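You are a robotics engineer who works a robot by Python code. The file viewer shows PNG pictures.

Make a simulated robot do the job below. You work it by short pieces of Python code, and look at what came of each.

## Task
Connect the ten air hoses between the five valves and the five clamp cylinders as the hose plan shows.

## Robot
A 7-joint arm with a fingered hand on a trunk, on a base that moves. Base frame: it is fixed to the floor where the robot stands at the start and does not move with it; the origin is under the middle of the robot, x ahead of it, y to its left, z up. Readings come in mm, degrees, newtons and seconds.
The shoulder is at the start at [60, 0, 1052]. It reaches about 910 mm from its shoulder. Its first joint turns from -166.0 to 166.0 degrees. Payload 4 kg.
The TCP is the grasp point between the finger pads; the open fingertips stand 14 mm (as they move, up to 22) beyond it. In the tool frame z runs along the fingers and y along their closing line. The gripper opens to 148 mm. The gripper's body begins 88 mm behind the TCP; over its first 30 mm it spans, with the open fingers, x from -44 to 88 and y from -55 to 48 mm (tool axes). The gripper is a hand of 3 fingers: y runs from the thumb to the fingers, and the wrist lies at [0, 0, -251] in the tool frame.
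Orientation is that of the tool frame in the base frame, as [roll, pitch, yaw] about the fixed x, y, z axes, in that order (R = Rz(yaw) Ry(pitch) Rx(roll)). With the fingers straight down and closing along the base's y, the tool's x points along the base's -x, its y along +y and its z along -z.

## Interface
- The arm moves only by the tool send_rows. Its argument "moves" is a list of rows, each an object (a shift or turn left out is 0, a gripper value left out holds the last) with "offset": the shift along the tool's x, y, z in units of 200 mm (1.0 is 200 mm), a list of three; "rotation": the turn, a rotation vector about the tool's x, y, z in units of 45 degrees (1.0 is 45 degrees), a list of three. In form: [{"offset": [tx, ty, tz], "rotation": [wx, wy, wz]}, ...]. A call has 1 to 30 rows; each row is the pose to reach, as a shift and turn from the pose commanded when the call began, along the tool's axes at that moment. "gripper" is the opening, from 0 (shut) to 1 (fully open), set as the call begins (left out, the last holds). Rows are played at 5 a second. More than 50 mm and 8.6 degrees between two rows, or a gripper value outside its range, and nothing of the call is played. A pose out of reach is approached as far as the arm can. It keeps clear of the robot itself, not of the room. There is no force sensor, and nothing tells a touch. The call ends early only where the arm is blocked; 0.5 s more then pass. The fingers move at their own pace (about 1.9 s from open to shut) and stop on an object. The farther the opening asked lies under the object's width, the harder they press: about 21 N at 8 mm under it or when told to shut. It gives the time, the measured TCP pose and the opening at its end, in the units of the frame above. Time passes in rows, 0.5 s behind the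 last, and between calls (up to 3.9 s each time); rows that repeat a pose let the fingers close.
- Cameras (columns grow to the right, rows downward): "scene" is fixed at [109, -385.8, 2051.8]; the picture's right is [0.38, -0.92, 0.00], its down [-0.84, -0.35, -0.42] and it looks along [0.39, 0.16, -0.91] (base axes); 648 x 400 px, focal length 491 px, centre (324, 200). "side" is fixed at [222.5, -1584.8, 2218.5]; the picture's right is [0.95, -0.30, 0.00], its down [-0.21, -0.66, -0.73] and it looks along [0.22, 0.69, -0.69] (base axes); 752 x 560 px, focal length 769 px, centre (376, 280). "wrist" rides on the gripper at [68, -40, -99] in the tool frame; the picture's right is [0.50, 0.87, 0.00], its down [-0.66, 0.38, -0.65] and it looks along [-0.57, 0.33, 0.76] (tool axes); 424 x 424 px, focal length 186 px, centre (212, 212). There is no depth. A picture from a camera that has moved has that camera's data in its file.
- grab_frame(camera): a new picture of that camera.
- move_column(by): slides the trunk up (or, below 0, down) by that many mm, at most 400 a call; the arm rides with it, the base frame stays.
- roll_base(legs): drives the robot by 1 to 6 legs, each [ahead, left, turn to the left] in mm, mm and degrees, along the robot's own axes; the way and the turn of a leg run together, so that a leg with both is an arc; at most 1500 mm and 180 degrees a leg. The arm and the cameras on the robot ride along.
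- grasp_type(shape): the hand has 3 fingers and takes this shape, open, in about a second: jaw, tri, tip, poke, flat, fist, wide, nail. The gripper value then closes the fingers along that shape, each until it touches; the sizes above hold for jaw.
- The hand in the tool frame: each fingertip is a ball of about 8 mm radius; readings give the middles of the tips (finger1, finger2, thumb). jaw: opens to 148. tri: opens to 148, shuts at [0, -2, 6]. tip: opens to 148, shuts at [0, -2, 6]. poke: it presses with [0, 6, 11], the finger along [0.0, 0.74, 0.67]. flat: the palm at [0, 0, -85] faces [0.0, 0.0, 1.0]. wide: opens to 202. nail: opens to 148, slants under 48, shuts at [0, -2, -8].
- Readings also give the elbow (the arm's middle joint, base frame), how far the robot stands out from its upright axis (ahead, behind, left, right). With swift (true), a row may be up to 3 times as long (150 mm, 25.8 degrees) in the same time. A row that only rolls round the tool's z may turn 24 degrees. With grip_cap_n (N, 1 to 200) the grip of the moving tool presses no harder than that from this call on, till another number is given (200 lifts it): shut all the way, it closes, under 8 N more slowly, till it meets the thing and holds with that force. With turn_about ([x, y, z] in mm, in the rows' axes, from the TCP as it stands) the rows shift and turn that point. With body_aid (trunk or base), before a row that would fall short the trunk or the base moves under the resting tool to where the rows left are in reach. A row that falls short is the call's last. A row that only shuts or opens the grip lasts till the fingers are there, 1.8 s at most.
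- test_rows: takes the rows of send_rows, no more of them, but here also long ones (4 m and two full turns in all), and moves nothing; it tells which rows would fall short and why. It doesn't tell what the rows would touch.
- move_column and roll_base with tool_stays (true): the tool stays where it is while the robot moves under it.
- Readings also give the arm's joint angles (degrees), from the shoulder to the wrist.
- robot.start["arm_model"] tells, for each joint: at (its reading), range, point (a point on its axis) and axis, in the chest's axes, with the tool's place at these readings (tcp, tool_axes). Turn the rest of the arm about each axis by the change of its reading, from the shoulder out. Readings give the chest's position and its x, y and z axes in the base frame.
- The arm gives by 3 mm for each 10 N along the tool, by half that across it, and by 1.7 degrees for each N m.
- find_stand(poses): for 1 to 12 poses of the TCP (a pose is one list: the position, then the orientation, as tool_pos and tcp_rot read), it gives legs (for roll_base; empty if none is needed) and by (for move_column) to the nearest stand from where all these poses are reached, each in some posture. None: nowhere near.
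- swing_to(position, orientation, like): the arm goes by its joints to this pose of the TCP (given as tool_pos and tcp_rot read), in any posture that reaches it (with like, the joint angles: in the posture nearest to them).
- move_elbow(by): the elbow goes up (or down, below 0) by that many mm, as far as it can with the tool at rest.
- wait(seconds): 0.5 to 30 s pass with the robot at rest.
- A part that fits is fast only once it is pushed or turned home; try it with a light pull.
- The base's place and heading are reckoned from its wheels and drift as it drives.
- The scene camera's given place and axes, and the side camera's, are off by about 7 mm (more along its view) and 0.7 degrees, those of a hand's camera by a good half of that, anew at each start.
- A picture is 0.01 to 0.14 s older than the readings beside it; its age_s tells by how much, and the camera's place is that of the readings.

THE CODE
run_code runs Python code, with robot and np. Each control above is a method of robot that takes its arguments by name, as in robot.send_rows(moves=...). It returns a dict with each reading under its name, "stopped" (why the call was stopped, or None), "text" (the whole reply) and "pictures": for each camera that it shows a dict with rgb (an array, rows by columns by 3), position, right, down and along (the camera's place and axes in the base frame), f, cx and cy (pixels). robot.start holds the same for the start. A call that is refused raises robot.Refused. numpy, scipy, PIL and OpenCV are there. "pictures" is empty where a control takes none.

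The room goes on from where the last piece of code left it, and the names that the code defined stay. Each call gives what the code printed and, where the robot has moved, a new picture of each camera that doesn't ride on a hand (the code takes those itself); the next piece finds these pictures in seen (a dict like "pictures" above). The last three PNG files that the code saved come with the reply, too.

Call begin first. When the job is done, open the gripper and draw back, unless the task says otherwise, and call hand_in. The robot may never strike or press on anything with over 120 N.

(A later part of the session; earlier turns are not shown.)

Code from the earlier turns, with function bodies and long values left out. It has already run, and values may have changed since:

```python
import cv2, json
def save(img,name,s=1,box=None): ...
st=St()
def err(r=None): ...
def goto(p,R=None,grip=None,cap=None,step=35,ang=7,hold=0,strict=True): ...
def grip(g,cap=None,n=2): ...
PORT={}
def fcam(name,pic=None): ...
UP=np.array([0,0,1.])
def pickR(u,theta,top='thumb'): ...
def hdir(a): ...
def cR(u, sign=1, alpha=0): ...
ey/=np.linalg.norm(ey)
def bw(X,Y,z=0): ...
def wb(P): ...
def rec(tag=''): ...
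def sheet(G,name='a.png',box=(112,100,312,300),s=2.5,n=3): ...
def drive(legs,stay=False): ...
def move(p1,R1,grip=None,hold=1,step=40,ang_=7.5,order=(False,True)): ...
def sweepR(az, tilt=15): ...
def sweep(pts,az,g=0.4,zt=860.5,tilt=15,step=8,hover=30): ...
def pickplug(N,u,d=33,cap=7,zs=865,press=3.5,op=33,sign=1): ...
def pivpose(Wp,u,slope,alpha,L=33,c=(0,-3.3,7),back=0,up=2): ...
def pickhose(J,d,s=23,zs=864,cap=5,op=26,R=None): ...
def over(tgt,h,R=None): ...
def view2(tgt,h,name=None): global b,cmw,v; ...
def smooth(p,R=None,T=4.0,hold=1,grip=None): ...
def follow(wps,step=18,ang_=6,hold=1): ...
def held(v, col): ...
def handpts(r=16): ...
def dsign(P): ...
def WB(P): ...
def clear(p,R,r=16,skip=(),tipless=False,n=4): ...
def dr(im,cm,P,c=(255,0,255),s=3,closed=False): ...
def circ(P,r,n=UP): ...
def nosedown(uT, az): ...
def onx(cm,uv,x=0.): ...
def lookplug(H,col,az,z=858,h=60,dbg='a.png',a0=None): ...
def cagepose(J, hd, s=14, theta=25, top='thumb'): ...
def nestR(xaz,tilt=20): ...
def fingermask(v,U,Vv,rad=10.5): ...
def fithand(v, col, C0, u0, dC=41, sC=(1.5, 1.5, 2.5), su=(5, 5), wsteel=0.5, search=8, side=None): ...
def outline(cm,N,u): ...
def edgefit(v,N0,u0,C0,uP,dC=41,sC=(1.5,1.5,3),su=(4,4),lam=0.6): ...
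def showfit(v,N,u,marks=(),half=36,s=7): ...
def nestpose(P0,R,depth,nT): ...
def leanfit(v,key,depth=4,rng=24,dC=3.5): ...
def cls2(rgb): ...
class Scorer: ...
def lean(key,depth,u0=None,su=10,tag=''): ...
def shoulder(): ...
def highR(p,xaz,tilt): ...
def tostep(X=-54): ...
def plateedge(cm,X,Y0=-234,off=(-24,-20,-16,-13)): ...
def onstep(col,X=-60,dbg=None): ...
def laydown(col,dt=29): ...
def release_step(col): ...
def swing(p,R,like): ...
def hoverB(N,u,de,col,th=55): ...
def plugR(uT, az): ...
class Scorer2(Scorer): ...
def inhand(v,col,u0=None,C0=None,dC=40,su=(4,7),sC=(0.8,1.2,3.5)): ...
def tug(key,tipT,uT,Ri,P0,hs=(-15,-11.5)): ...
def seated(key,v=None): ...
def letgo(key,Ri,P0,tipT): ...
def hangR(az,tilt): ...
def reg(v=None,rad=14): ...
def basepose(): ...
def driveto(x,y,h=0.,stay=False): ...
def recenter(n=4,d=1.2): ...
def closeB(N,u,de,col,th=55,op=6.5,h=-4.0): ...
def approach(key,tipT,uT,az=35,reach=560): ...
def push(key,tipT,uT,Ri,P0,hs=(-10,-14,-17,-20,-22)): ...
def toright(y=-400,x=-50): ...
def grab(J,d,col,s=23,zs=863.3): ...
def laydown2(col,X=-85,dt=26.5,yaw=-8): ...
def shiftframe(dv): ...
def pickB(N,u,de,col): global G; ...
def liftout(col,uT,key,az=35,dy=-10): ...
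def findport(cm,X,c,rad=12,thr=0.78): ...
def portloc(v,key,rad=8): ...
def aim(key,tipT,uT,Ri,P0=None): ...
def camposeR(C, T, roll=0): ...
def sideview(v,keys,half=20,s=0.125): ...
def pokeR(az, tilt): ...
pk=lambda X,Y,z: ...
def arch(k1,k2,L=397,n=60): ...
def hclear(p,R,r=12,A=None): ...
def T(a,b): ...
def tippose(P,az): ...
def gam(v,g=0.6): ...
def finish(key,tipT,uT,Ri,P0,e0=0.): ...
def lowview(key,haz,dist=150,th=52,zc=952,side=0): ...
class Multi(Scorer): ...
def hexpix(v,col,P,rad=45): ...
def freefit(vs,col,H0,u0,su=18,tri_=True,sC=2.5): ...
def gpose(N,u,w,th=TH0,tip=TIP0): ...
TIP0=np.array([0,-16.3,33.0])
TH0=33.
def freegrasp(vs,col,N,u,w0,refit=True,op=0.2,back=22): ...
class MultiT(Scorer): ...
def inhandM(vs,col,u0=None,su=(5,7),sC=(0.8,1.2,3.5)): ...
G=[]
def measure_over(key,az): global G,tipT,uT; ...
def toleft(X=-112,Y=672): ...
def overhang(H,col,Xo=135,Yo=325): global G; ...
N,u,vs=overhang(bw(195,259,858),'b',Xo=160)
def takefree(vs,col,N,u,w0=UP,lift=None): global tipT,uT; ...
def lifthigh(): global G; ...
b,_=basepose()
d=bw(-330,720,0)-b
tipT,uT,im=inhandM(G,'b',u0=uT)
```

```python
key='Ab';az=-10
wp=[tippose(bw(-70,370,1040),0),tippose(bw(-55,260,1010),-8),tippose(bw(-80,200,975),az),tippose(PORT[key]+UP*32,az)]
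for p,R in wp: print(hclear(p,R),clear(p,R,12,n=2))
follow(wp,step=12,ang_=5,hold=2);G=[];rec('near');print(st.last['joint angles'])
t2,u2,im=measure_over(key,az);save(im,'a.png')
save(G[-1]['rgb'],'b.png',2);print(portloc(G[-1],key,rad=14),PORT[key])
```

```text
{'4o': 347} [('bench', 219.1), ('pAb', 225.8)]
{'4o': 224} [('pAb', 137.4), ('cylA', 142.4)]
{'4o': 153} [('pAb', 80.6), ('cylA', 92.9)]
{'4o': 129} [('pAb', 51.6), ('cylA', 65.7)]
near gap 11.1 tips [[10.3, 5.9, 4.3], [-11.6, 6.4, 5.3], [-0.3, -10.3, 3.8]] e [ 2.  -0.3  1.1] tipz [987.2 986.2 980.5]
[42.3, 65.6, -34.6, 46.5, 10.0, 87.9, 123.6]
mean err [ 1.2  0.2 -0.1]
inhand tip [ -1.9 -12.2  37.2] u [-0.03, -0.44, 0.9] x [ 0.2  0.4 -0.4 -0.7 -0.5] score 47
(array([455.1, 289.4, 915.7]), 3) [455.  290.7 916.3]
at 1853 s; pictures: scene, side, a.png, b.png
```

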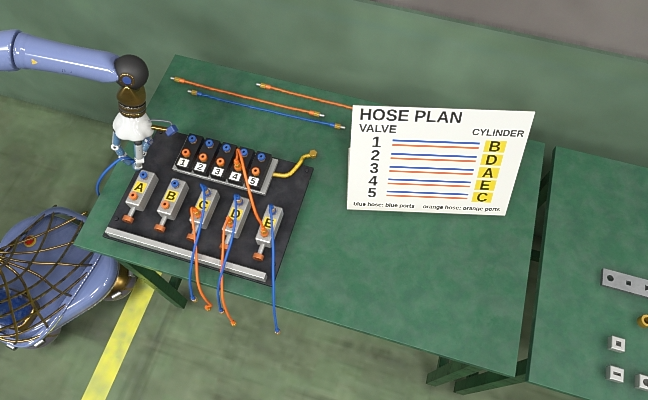

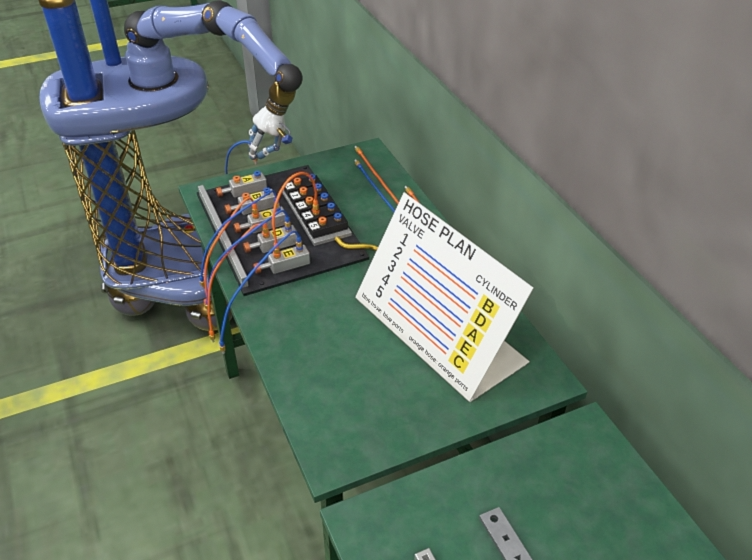

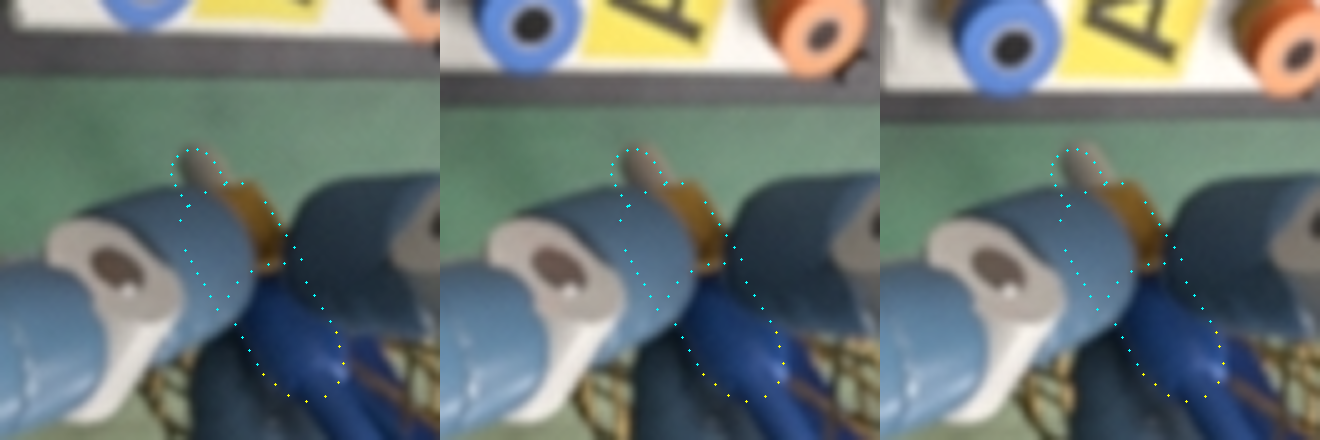

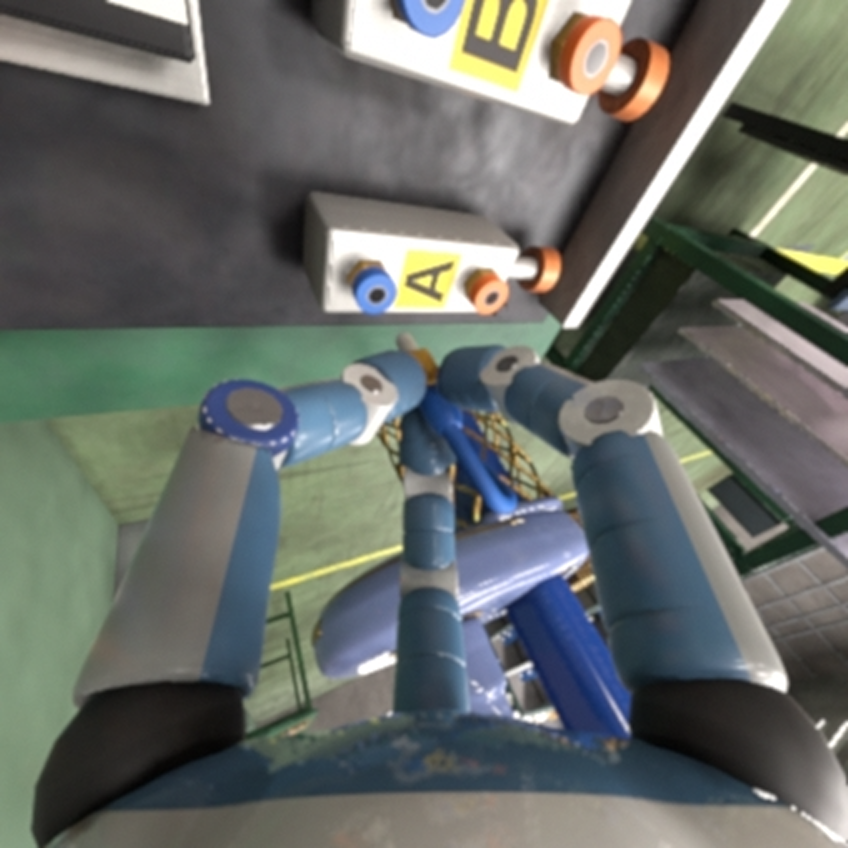

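```python
tipT,uT=t2+np.array([0.4,0.6,0]),u2;Ri=plugR(uT,az)
P0,ims=aim(key,tipT,uT,Ri);save(np.hstack([cv2.resize(i,(400,400)) for i in ims]),'b.png')
if err()[0][2]<2.2: finish(key,tipT,uT,Ri,P0,0.)
```

```text
+3 gap 11.0 tips [[10.2, 6.0, 5.3], [-11.6, 6.4, 5.3], [-0.2, -9.4, 3.8]] e [-0.2  0.3  0.5] tipz [956.6 956.3 950.9]
-2 gap 10.9 tips [[10.2, 6.0, 5.3], [-11.6, 6.4, 5.3], [-0.4, -10.7, 4.7]] e [0.9 0.6 1.1] tipz [952.2 951.9 945.2]
-6 gap 10.6 tips [[10.2, 6.0, 5.3], [-11.6, 6.4, 5.3], [0.5, -9.9, 4.4]] e [0.2 0.4 0. ] tipz [947.1 946.8 940.7]
cmd,lag,depth [(-10, np.float64(0.2), np.float64(9.8)), (-14, np.float64(2.9), np.float64(11.1)), (-17, np.float64(3.2), np.float64(13.8)), (-20, np.float64(3.4), np.float64(16.6)), (-22, np.float64(3.3), np.float64(18.7))] gap 11.2
CHECK
at 1868 s; pictures: scene, side, b.png, a.png
```

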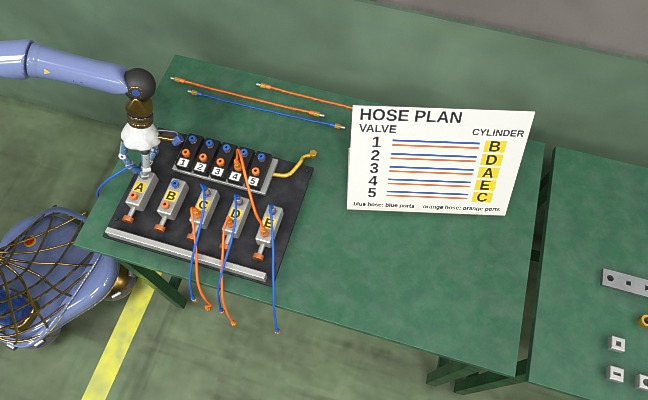

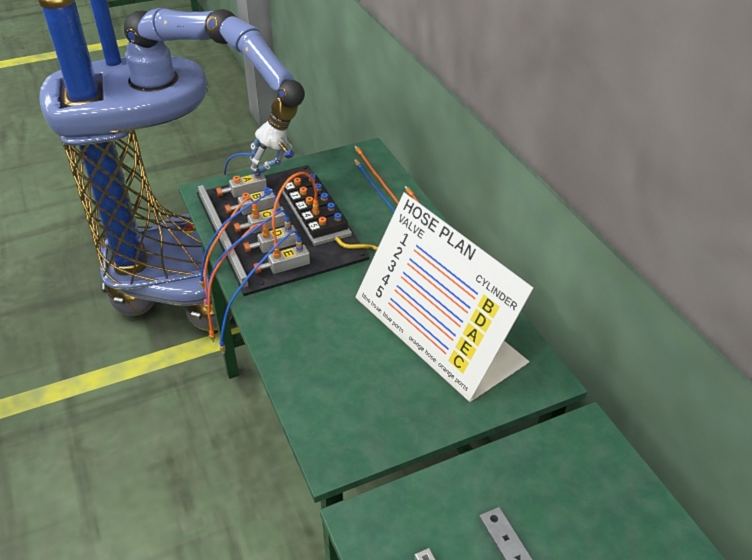

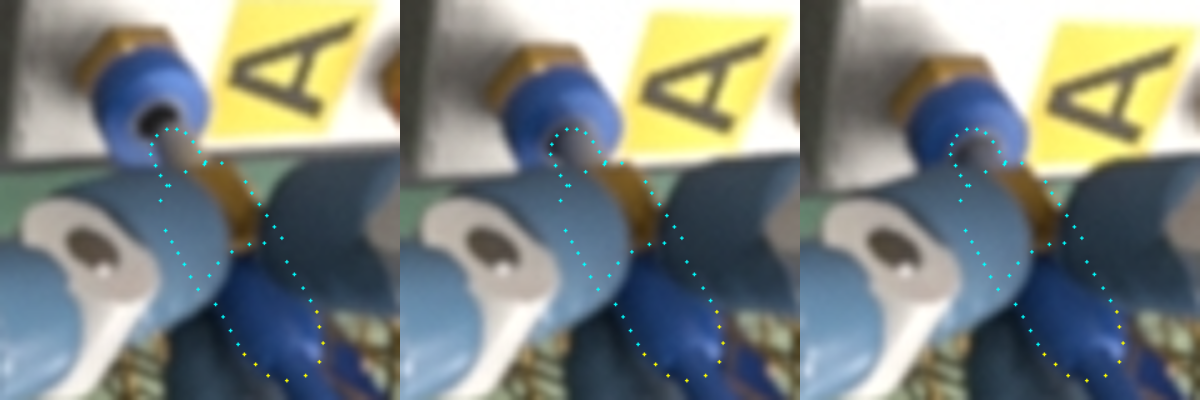

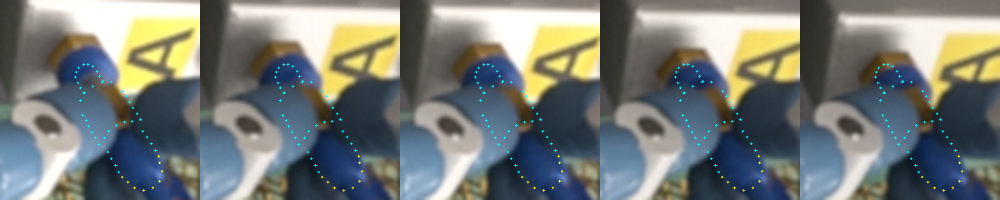

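```python
ims,D=push(key,tipT,uT,Ri,P0,hs=(-24,-26))
ims2=tug(key,tipT,uT,Ri,P0,hs=(-19,-16,-13.5))
save(np.hstack([cv2.resize(i,(260,260)) for i in ims+ims2]),'a.png')
```

```text
cmd,lag,depth [(-24, np.float64(4.7), np.float64(19.3)), (-26, np.float64(6.3), np.float64(19.7))] gap 11.5
-19 gap 11.6 tips [[9.4, 6.8, 5.0], [-10.0, 7.2, 3.9], [-0.2, -9.4, 4.0]] e [0.7 1.5 1. ] tipz [935.7 936.5 929.3]
-16 gap 11.6 tips [[9.4, 6.8, 5.0], [-9.9, 6.8, 5.1], [0.1, -10.6, 3.9]] e [-0.1  0.8 -1.4] tipz [936.3 935.8 929.5]
-13.5 gap 11.1 tips [[10.0, 5.7, 5.2], [-11.4, 6.0, 4.8], [0.3, -9.8, 4.8]] e [ 1.3 -0.3 -3.7] tipz [935.8 935.9 929.2]
at 1874 s; pictures: scene, side, a.png
```

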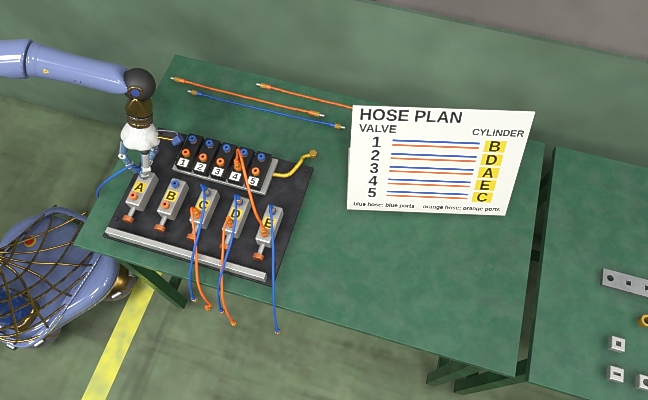

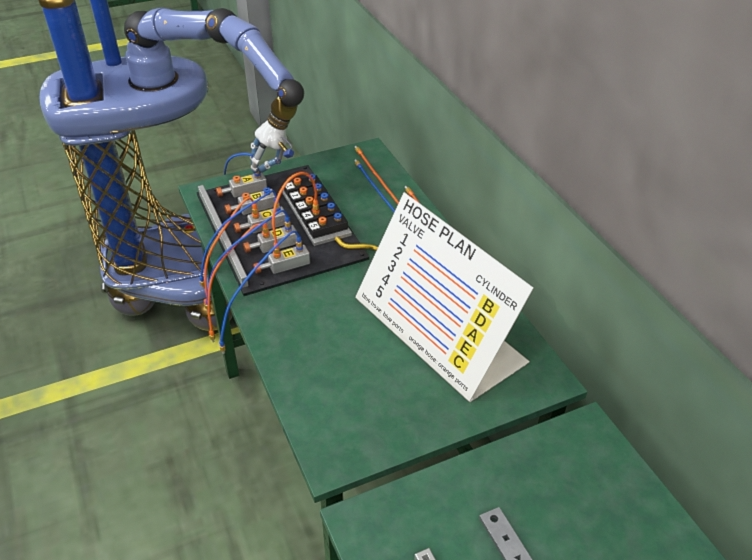

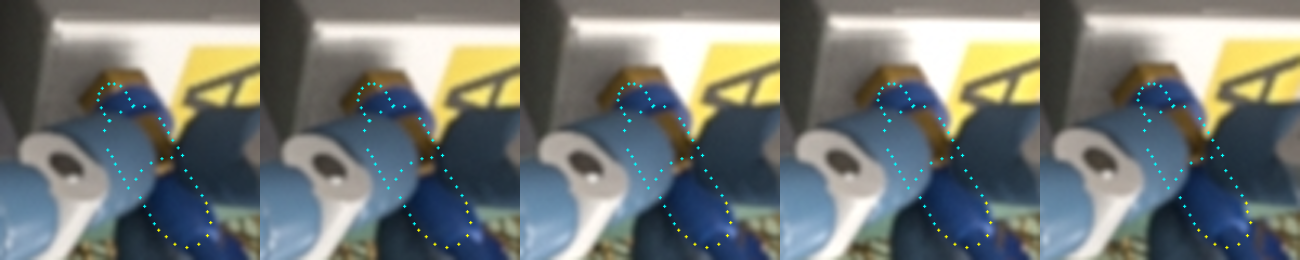

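```python
st.p=st.p+UP*0;im=letgo(key,Ri,P0-UP*2,tipT);save(im,'b.png',2)
def finish(key,tipT,uT,Ri,P0,e0=0.):
    st.p=st.p+UP*e0
    ims,D=push(key,tipT,uT,Ri,P0);ok=False
    for h in(-24,-26):
        if D[-1][1]<5 and D[-1][2]<20: i2,D=push(key,tipT,uT,Ri,P0,hs=(h,));ims+=i2
    if D[-1][2]>14:
        h=-min(D[-1][2],19.5)+3.5;ims2=tug(key,tipT,uT,Ri,P0,hs=(h-3,h))
        if err()[0][2]>=-2: ims2=tug(key,tipT,uT,Ri,P0,hs=(h+2,))
        ims.append(ims2[-1])
        if err()[0][2]<-2: ims.append(letgo(key,Ri,P0-UP*(D[-1][2]-17)*0.7,tipT));ok=True
    save(np.hstack([cv2.resize(i,(180,180)) for i in ims]),'a.png',1.0);print('LATCHED' if ok else 'CHECK');return ok
def toleft(X=-112,Y=690):
    goto(st.p+UP*(1100-st.p[2])+ey*40,st.R,step=25,hold=0)
    b,_=basepose();d=bw(X,Y,0)-b;drive([[float(d[0]),float(d[1]),0]])
    swing(bw(100,230,1100),cR(hdir(75),1),[45,25,-20,98,10,60,-70])
    goto(bw(20,170,1020),cR(hdir(70),1),hold=1);recenter();reg(rad=25)
toleft(-90,690)
N,u,vs=overhang(bw(256,254,858),'o',Xo=250,Yo=322)
```

```text
seated depth 14.4 score 47 0
NOT MOVED: would fall short: row 5 (row 5: the arm is stretched; short by 8.0 mm and 0.0 degrees; no clear posture reaches the last pose from here; it does with the base 100.0 mm ahead and 0.0 to the left; it does with the tool turned by [-11.0, -9.0, 5.0] degrees about the base axes; with body_aid the robot looks for a place from which the rows are in reach)
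Traceback (most recent call last):
  File "code230", line 1, in <module>
    st.p=st.p+UP*0;im=letgo(key,Ri,P0-UP*2,tipT);save(im,'b.png',2)
                      ~~~~~^^^^^^^^^^^^^^^^^^^^^
  File "code138", line 11, in letgo
    goto(st.p-Ri[:,2]*60-Ri[:,1]*10,Ri,step=15,hold=0);return im
    ~~~~^^^^^^^^^^^^^^^^^^^^^^^^^^^^^^^^^^^^^^^^^^^^^^
  File "code4", line 39, in goto
    return play(ps+[ps[-1]]*hold,grip,cap,strict)
  File "code34", line 8, in play
    print('NOT MOVED:',t.split('\n')[0]);raise Short()
                                         ^^^^^^^^^^^^^
Short
at 1878 s; pictures: scene, side
```

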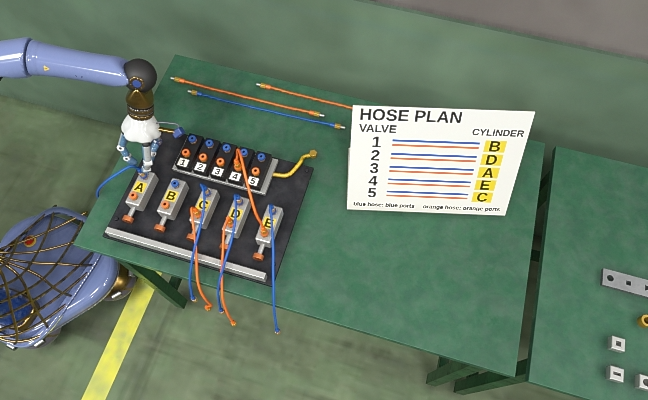

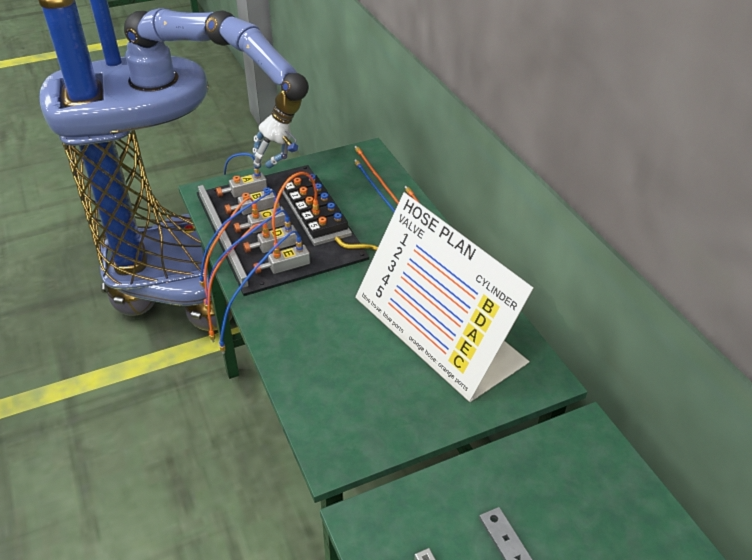

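```python
b,_=basepose();d=bw(-190,690,0)-b;drive([[float(d[0]),float(d[1]),0]],stay=True)
goto(st.p-st.R[:,2]*60-st.R[:,1]*10,st.R,step=15,hold=0)
def finish(key,tipT,uT,Ri,P0,e0=0.):
    st.p=st.p+UP*e0
    ims,D=push(key,tipT,uT,Ri,P0);ok=False
    for h in(-24,-26):
        if D[-1][1]<5 and D[-1][2]<20: i2,D=push(key,tipT,uT,Ri,P0,hs=(h,));ims+=i2
    if D[-1][2]>14:
        h=-min(D[-1][2],19.5)+3.5;ims2=tug(key,tipT,uT,Ri,P0,hs=(h-3,h))
        if err()[0][2]>=-2: ims2=tug(key,tipT,uT,Ri,P0,hs=(h+2,))
        ims.append(ims2[-1])
        if err()[0][2]<-2: ims.append(letgo(key,Ri,P0-UP*(D[-1][2]-17)*0.7,tipT));ok=True
    save(np.hstack([cv2.resize(i,(180,180)) for i in ims]),'a.png',1.0);print('LATCHED' if ok else 'CHECK');return ok
def toleft(X=-112,Y=690):
    goto(st.p+UP*(1100-st.p[2])+ey*40,st.R,step=25,hold=0)
    b,_=basepose();d=bw(X,Y,0)-b;drive([[float(d[0]),float(d[1]),0]])
    swing(bw(100,230,1100),cR(hdir(75),1),[45,25,-20,98,10,60,-70])
    goto(bw(20,170,1020),cR(hdir(70),1),hold=1);recenter();reg(rad=25)
toleft(-70,690)
N,u,vs=overhang(bw(256,254,858),'o',Xo=250,Yo=322)
```

```text
base [301.9, 777.2, -1.0]
base [408.8, 783.5, -0.9]
swing [49.4, 21.7, -22.5, 95.0, 9.1, 64.9, -60.8] (array([ 0.3, -0.9,  1.3]), array([-0.2, -0.1, -0.3]))
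recenter [0.1 0.1 1.7] [0.06, 0.09, 0.04]
reg n 3 [ 0.8 -0.5 -1.6] [0.03, -0.03, 0.16] T -0.75 [-5.4 12.7  0. ]
N [790.4 426.3 858. ] u 97.9 cost 91 hose 96.9 0.99
[253.8 275.9 858. ] [254.9 229.4 858. ]
down gap 26.0 tips [[17.5, 9.4, 6.0], [-17.6, 10.0, 5.9], [-0.4, -21.2, 5.8]] e [0.1 0.7 4.2] tipz [861.8 861.8 861.8]
shut gap 0.0 tips [[10.4, 5.9, 8.0], [-7.2, 6.3, 8.3], [0.1, -10.1, 8.3]] e [ 0.4 -0.3  4.1] tipz [859.6 859.3 859.3]
up gap 0.0 tips [[7.2, 6.6, 6.0], [-7.2, 6.3, 8.3], [0.1, -10.1, 8.3]] e [0.  0.4 2.9] tipz [870.4 868.1 868.1]
held 0.9998462200164795
rel gap 28.5 tips [[20.1, 10.5, 5.8], [-18.3, 11.5, 6.0], [0.2, -22.4, 5.9]] e [-0.4 -0.8  1.6] tipz [889.8 889.6 889.7]
v2 gap 28.5 tips [[20.1, 10.5, 5.8], [-18.3, 11.5, 6.0], [0.2, -22.4, 5.9]] e [2.  1.5 1.8] tipz [872.7 872.3 884. ]
hex px [([230.0, 110.0], 414), None]
free tip [244.7 377.3 800.9] az 96.2 dip 37.8 x [-2.5 -0.1 -3.  -0.3  0.3] score 134
at 1917 s; pictures: scene, side, c.png, a.png
```

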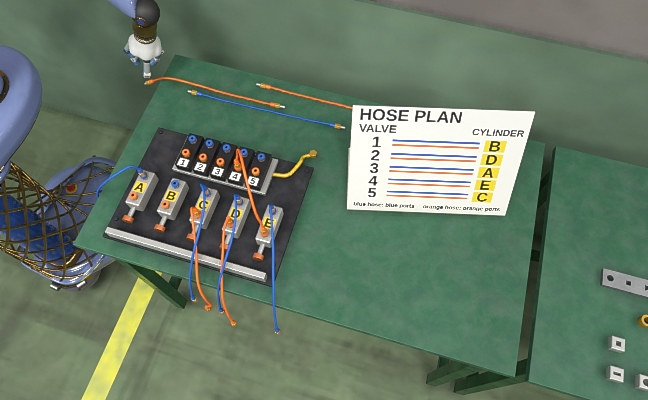

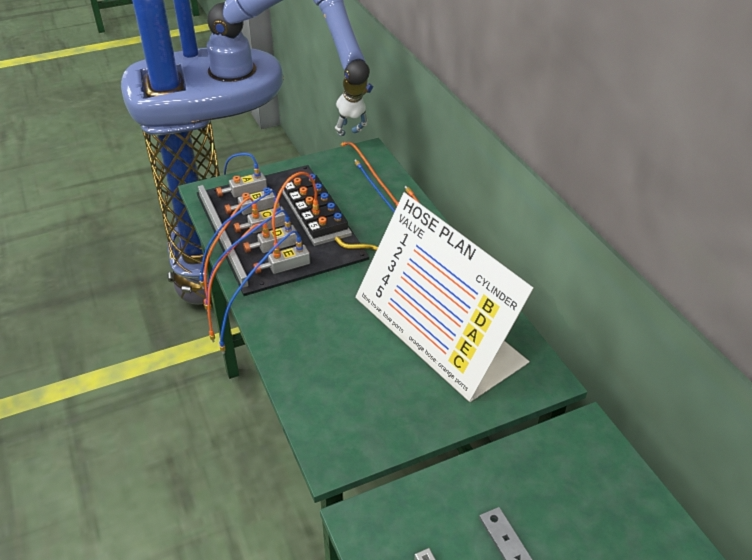

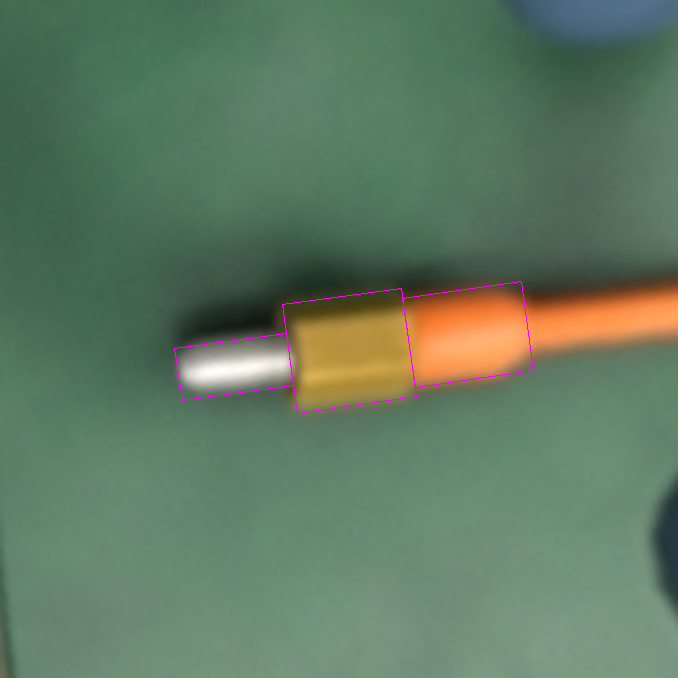

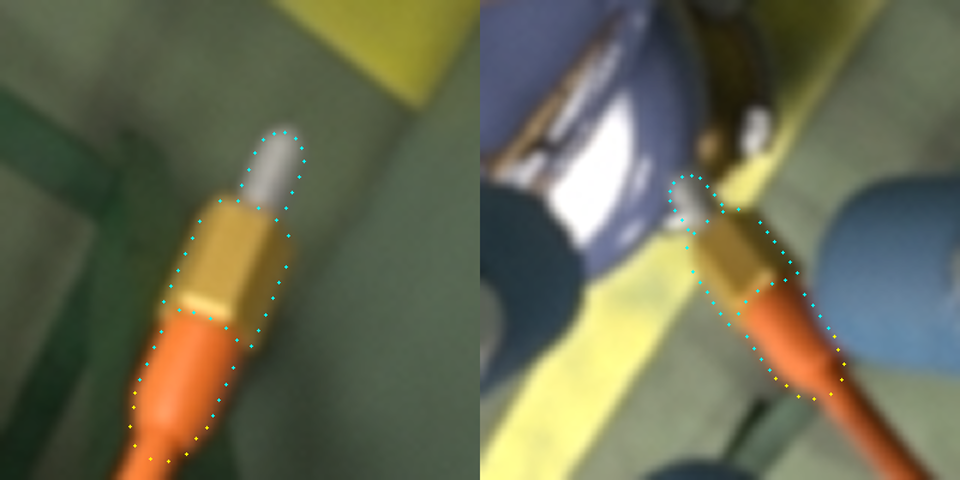

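```python
takefree(vs,'o',N,u)
```

```text
free tip [244.6 377.3 800.7] az 96.2 dip 37.9 x [-0.   0.  -0.2  0.  -0.1] score 135
[244.5 351.1 826.5] [('bench', 1.0), ('plate', 130.0)]
near gap 28.5 tips [[20.1, 10.5, 5.8], [-18.3, 11.5, 6.0], [0.2, -22.4, 5.9]] e [ 1.1 -0.3  1.9] tipz [836.9 836.3 847.6]
free tip [244.6 377.6 800.7] az 96.5 dip 37.5 x [-0.   0.2 -0.1  0.3  0.4] score 192
at gap 28.5 tips [[20.1, 10.5, 5.8], [-18.3, 11.5, 6.0], [0.2, -22.4, 5.9]] e [-1.2 -0.6  1.9] tipz [819.3 818.8 830.2]
at [  2.6 -14.7  33.7] [0.05, -0.51, 0.86] [1.6 0.7 0.3 2.6 2.4] 75
at2 gap 28.5 tips [[20.1, 10.5, 5.8], [-18.3, 11.5, 6.0], [0.2, -22.4, 5.9]] e [0.4 0.2 1.7] tipz [818.6 818.1 829.5]
shut gap 13.6 tips [[9.7, 5.5, 4.2], [-10.7, 5.2, 5.3], [0.3, -11.2, 4.2]] e [0.4 0.2 1.7] tipz [821.8 820.9 827.4]
up gap 13.3 tips [[8.8, 5.9, 4.2], [-10.7, 5.2, 5.3], [0.9, -9.8, 4.2]] e [0.  0.1 2.5] tipz [872.5 871.7 877.7]
inhand tip [ -1.7 -12.7  33.9] u [0.01, -0.45, 0.89] x [-0.9 -0.7 -3.3  0.3  1.3] score 48
at 1926 s; pictures: scene, side, c.png, a.png, b.png
```

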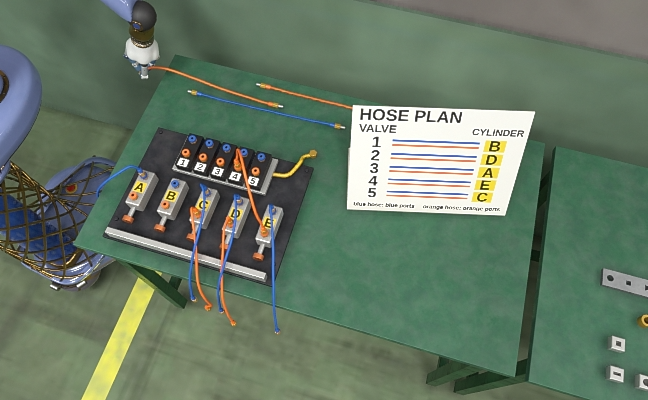

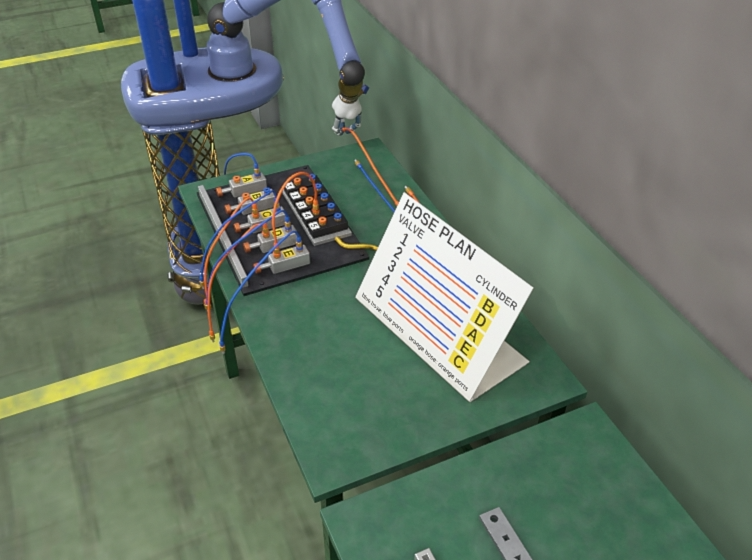

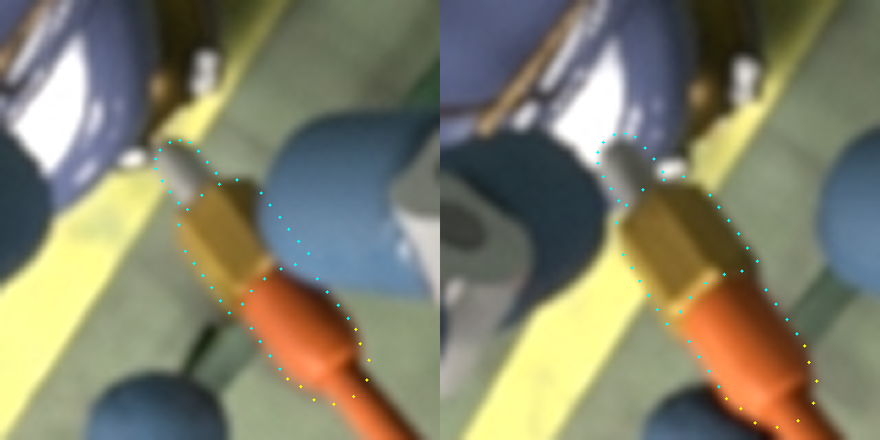

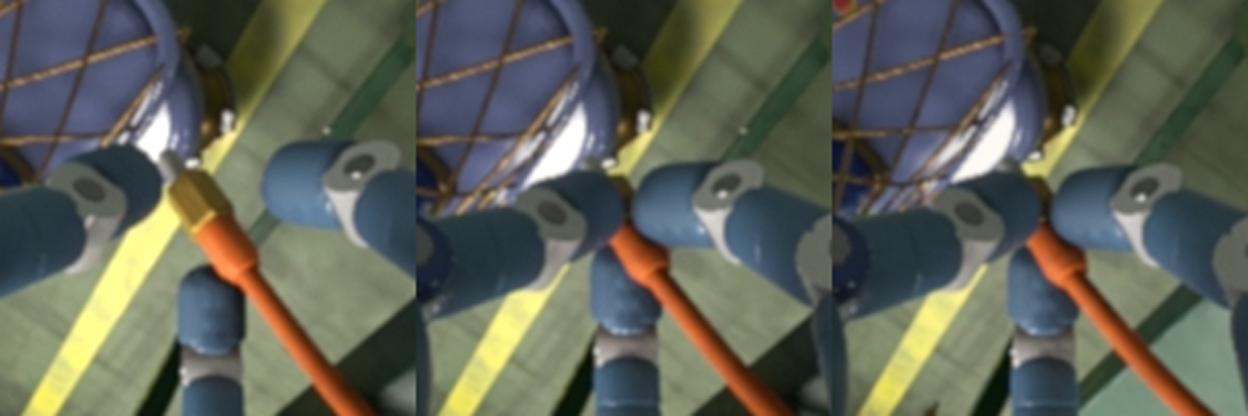

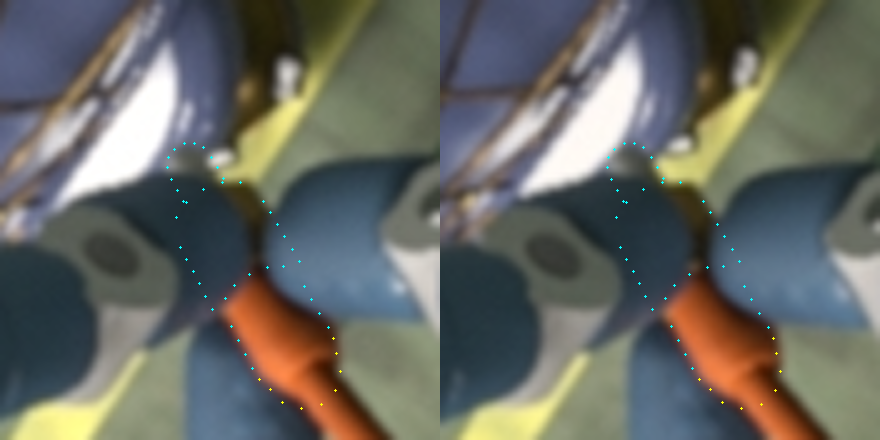

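```python
def lifthigh():
    global G
    X0=wb(st.p)[0];G=[]
    wp=[(bw(X0,335,960),pickR(ey,12)),(bw(X0,270,1120),hangR(97,8)),(bw(X0-10,235,1290),hangR(97,24))]
    follow(wp,step=16,ang_=4,hold=0)
    smooth(bw(70,300,1335),hangR(70,26),T=3,hold=0);rec('a')
def tofront(Y):
    b,_=basepose();d=bw(-330,660,0)-b;drive([[float(d[0]),float(d[1]),0]]);rec('b');print(wb(st.p),st.last['joint angles'])
    smooth(bw(-420,270,1315),hangR(35,26),T=3.0,hold=0);rec('c')
    smooth(bw(-420,max(Y,200),1090),hangR(25,26),T=2.5,hold=0);rec('d')
    smooth(bw(-410,Y,1080),hangR(25,26),T=1.6,hold=2);rec('e');print(st.last['joint angles'])
lifthigh();tofront(160)
tipT,uT,im=inhandM(G,'o',u0=uT);save(im,'a.png')
```

```text
a gap 12.9 tips [[8.8, 5.9, 4.2], [-9.4, 7.4, 4.4], [0.7, -10.7, 4.2]] e [-0.1  1.   1.9] tipz [1335.7 1336.3 1328.4]
base [162.5, 738.0, -1.0]
b gap 12.9 tips [[8.8, 5.9, 4.2], [-9.4, 7.4, 4.4], [0.7, -10.7, 4.2]] e [0. 0. 0.] tipz [1335.9 1336.4 1328.6]
[-182.5  288.7 1337.1] [-10.4, -15.0, -51.0, 92.4, -35.5, 86.7, 66.5]
c gap 13.7 tips [[8.8, 5.9, 4.2], [-9.4, 7.4, 4.4], [0.7, -10.7, 4.2]] e [0.5 1.1 1.2] tipz [1315.  1315.5 1307.7]
d gap 13.8 tips [[8.8, 5.9, 4.2], [-9.4, 7.4, 4.4], [0.7, -10.7, 4.2]] e [-0.1 -0.8  0.6] tipz [1089.4 1089.8 1082.2]
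e gap 13.4 tips [[8.8, 5.9, 4.2], [-9.4, 7.4, 4.4], [0.7, -10.7, 4.2]] e [-0.9  1.2 -1.3] tipz [1077.5 1078.  1070.2]
[-51.8, -38.4, -119.8, 97.1, -63.5, 71.2, 105.5]
inhand tip [ -1.6 -10.9  34.6] u [-0.02, -0.39, 0.92] x [-0.7 -1.9 -2.9 -1.2  3.5] score 71
at 1955 s; pictures: scene, side, a.png
```

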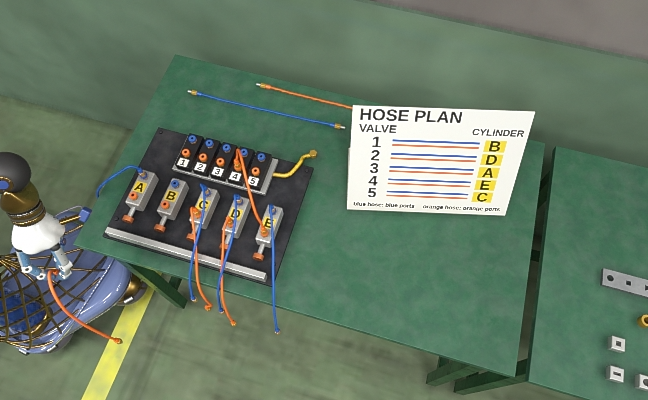

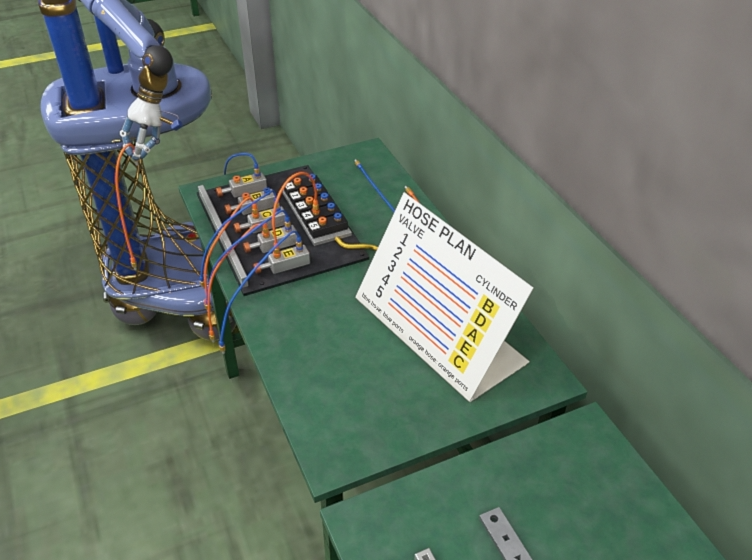

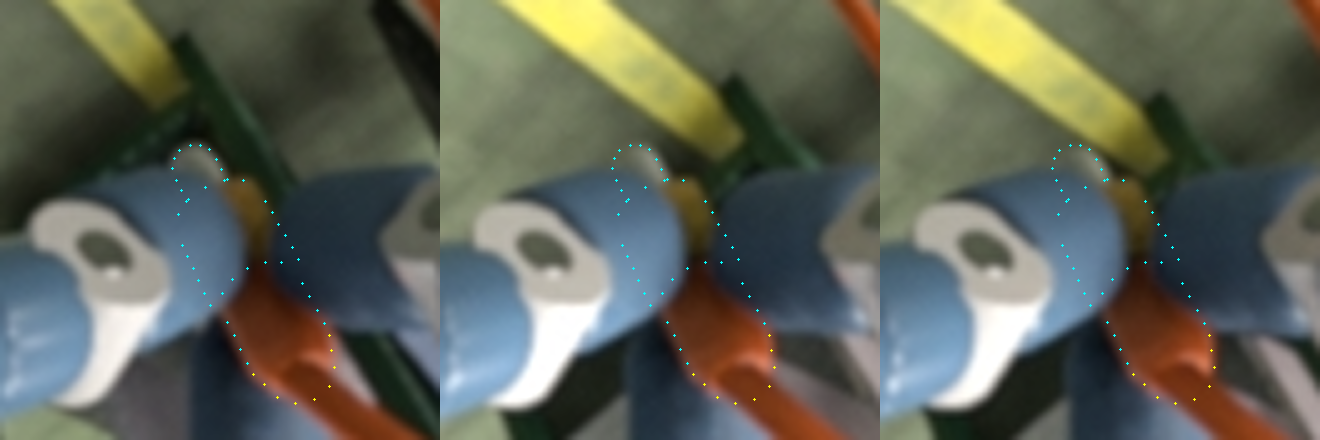

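```python
cs=fcam('scene',seen['scene']);cd=fcam('side',seen['side'])
h=T((119,341),(134,267));dY=wb(h)[1]-wb(st.p+st.R@tipT)[1];print(dY)
key='Bo';az=25
wp=[tippose(bw(-300,90-dY,1045),20),tippose(bw(-200,115,1010),20),tippose(PORT[key]+UP*32,az)]
for p,R in wp: print(hclear(p,R),clear(p,R,12,n=2))
follow(wp,step=12,ang_=5,hold=2);G=[];rec('near');print(st.last['joint angles'])
t2,u2,im=measure_over(key,az);save(im,'a.png')
save(G[-1]['rgb'],'b.png',2);print(portloc(G[-1],key,rad=14),PORT[key])
```

```text
[-497.   124.2  737.6] [1.1, 1.1]
-35.58425981032822
{'4o': 217} [('rail', 173.7), ('rodB', 178.2)]
{'4o': 147} [('plugAb', 113.7), ('pBo', 114.2)]
{'4o': 99} [('pBo', 49.1), ('pBb', 61.2)]
near gap 13.3 tips [[8.8, 5.9, 4.2], [-9.4, 7.4, 4.4], [0.7, -10.7, 4.2]] e [ 0.1 -1.4 -1.3] tipz [981.8 981.9 975.2]
[-92.3, -60.8, -127.2, 70.9, -68.3, 81.5, 123.8]
mean err [ 0.1 -1.  -0. ]
inhand tip [ -0.5 -10.1  34.6] u [0.01, -0.38, 0.92] x [-0.6 -1.6 -3.3  1.5  0.7] score 60
(array([406.6, 194.9, 916.3]), 1) [403.8 194.3 916.3]
at 1968 s; pictures: scene, side, a.png, b.png
```

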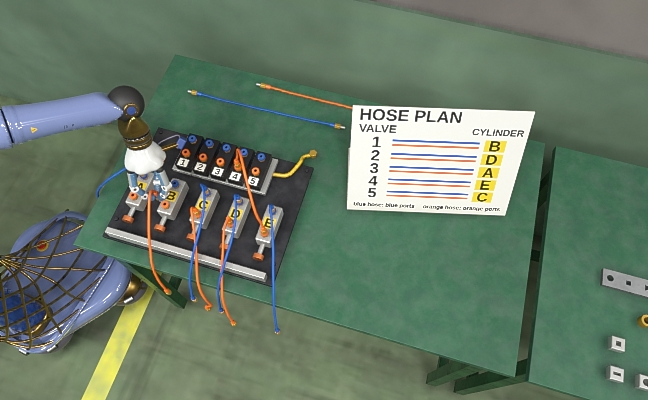

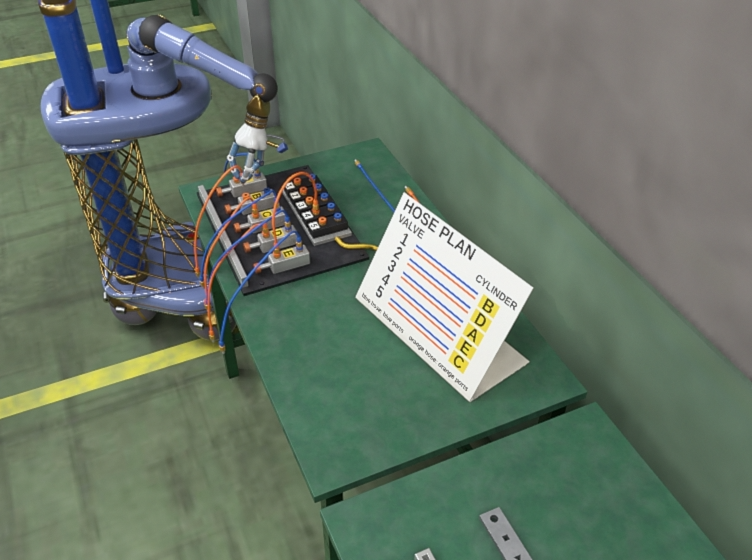

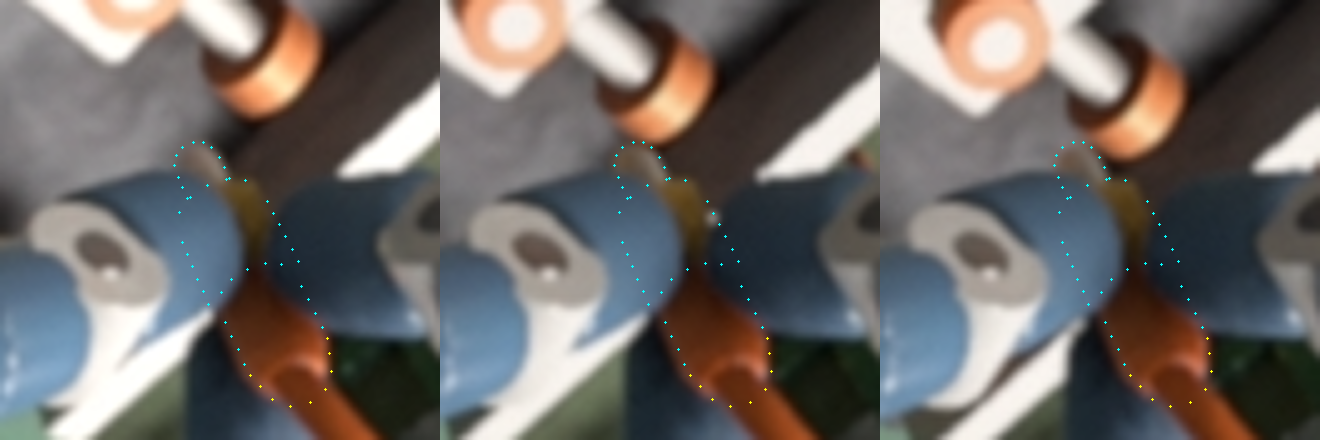

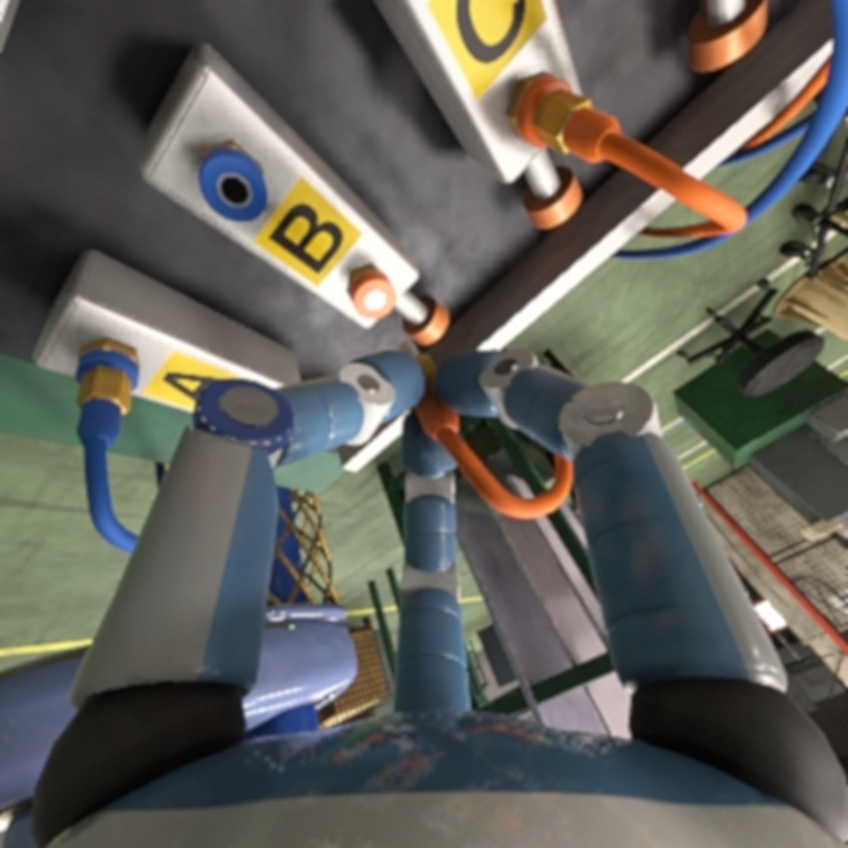

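```python
tipT,uT=t2+np.array([0,-0.3,0]),u2+np.array([0.01,-0.01,0]);uT/=np.linalg.norm(uT);Ri=plugR(uT,az)
P0,ims=aim(key,tipT,uT,Ri);save(np.hstack([cv2.resize(i,(400,400)) for i in ims]),'b.png')
if err()[0][2]<2.2: finish(key,tipT,uT,Ri,P0,0.)
```

```text
+3 gap 13.6 tips [[8.7, 6.2, 3.6], [-9.4, 7.4, 4.4], [0.7, -10.7, 4.2]] e [ 0.2 -0.6  1.7] tipz [955.9 955.9 948.8]
port [0.3 0.3 0. ] [-0.5  0.1  0. ] 1
-2 gap 13.6 tips [[8.7, 6.2, 3.6], [-9.4, 7.4, 4.4], [0.7, -10.7, 4.2]] e [ 0.5 -1.9  0.9] tipz [950.1 950.1 943. ]
-6 gap 13.8 tips [[8.7, 6.2, 3.6], [-9.4, 7.4, 4.4], [0.7, -10.7, 4.2]] e [ 0.9 -1.4  1.8] tipz [947.  947.  939.9]
cmd,lag,depth [(-10, np.float64(2.2), np.float64(7.8)), (-14, np.float64(3.3), np.float64(10.7)), (-17, np.float64(4.1), np.float64(12.9)), (-20, np.float64(4.9), np.float64(15.1)), (-22, np.float64(5.1), np.float64(16.9))] gap 14.3
-16.4 gap 14.2 tips [[9.0, 7.3, 3.7], [-9.6, 7.6, 4.0], [0.6, -10.4, 4.5]] e [ 0.1 -0.1  0.4] tipz [935.5 935.7 928. ]
-13.399999999999999 gap 14.1 tips [[9.2, 5.8, 4.2], [-9.6, 7.6, 4.0], [-0.2, -10.8, 4.5]] e [ 0.2  0.5 -0.3] tipz [936.7 938.  930.2]
-11.399999999999999 gap 14.0 tips [[9.2, 5.8, 4.2], [-9.6, 7.6, 4.0], [-0.2, -10.8, 4.5]] e [ 0.1  0.5 -2.1] tipz [936.9 938.2 930.4]
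seated depth 13.6 score 42 0
LATCHED
at 1994 s; pictures: scene, side, b.png, a.png
```

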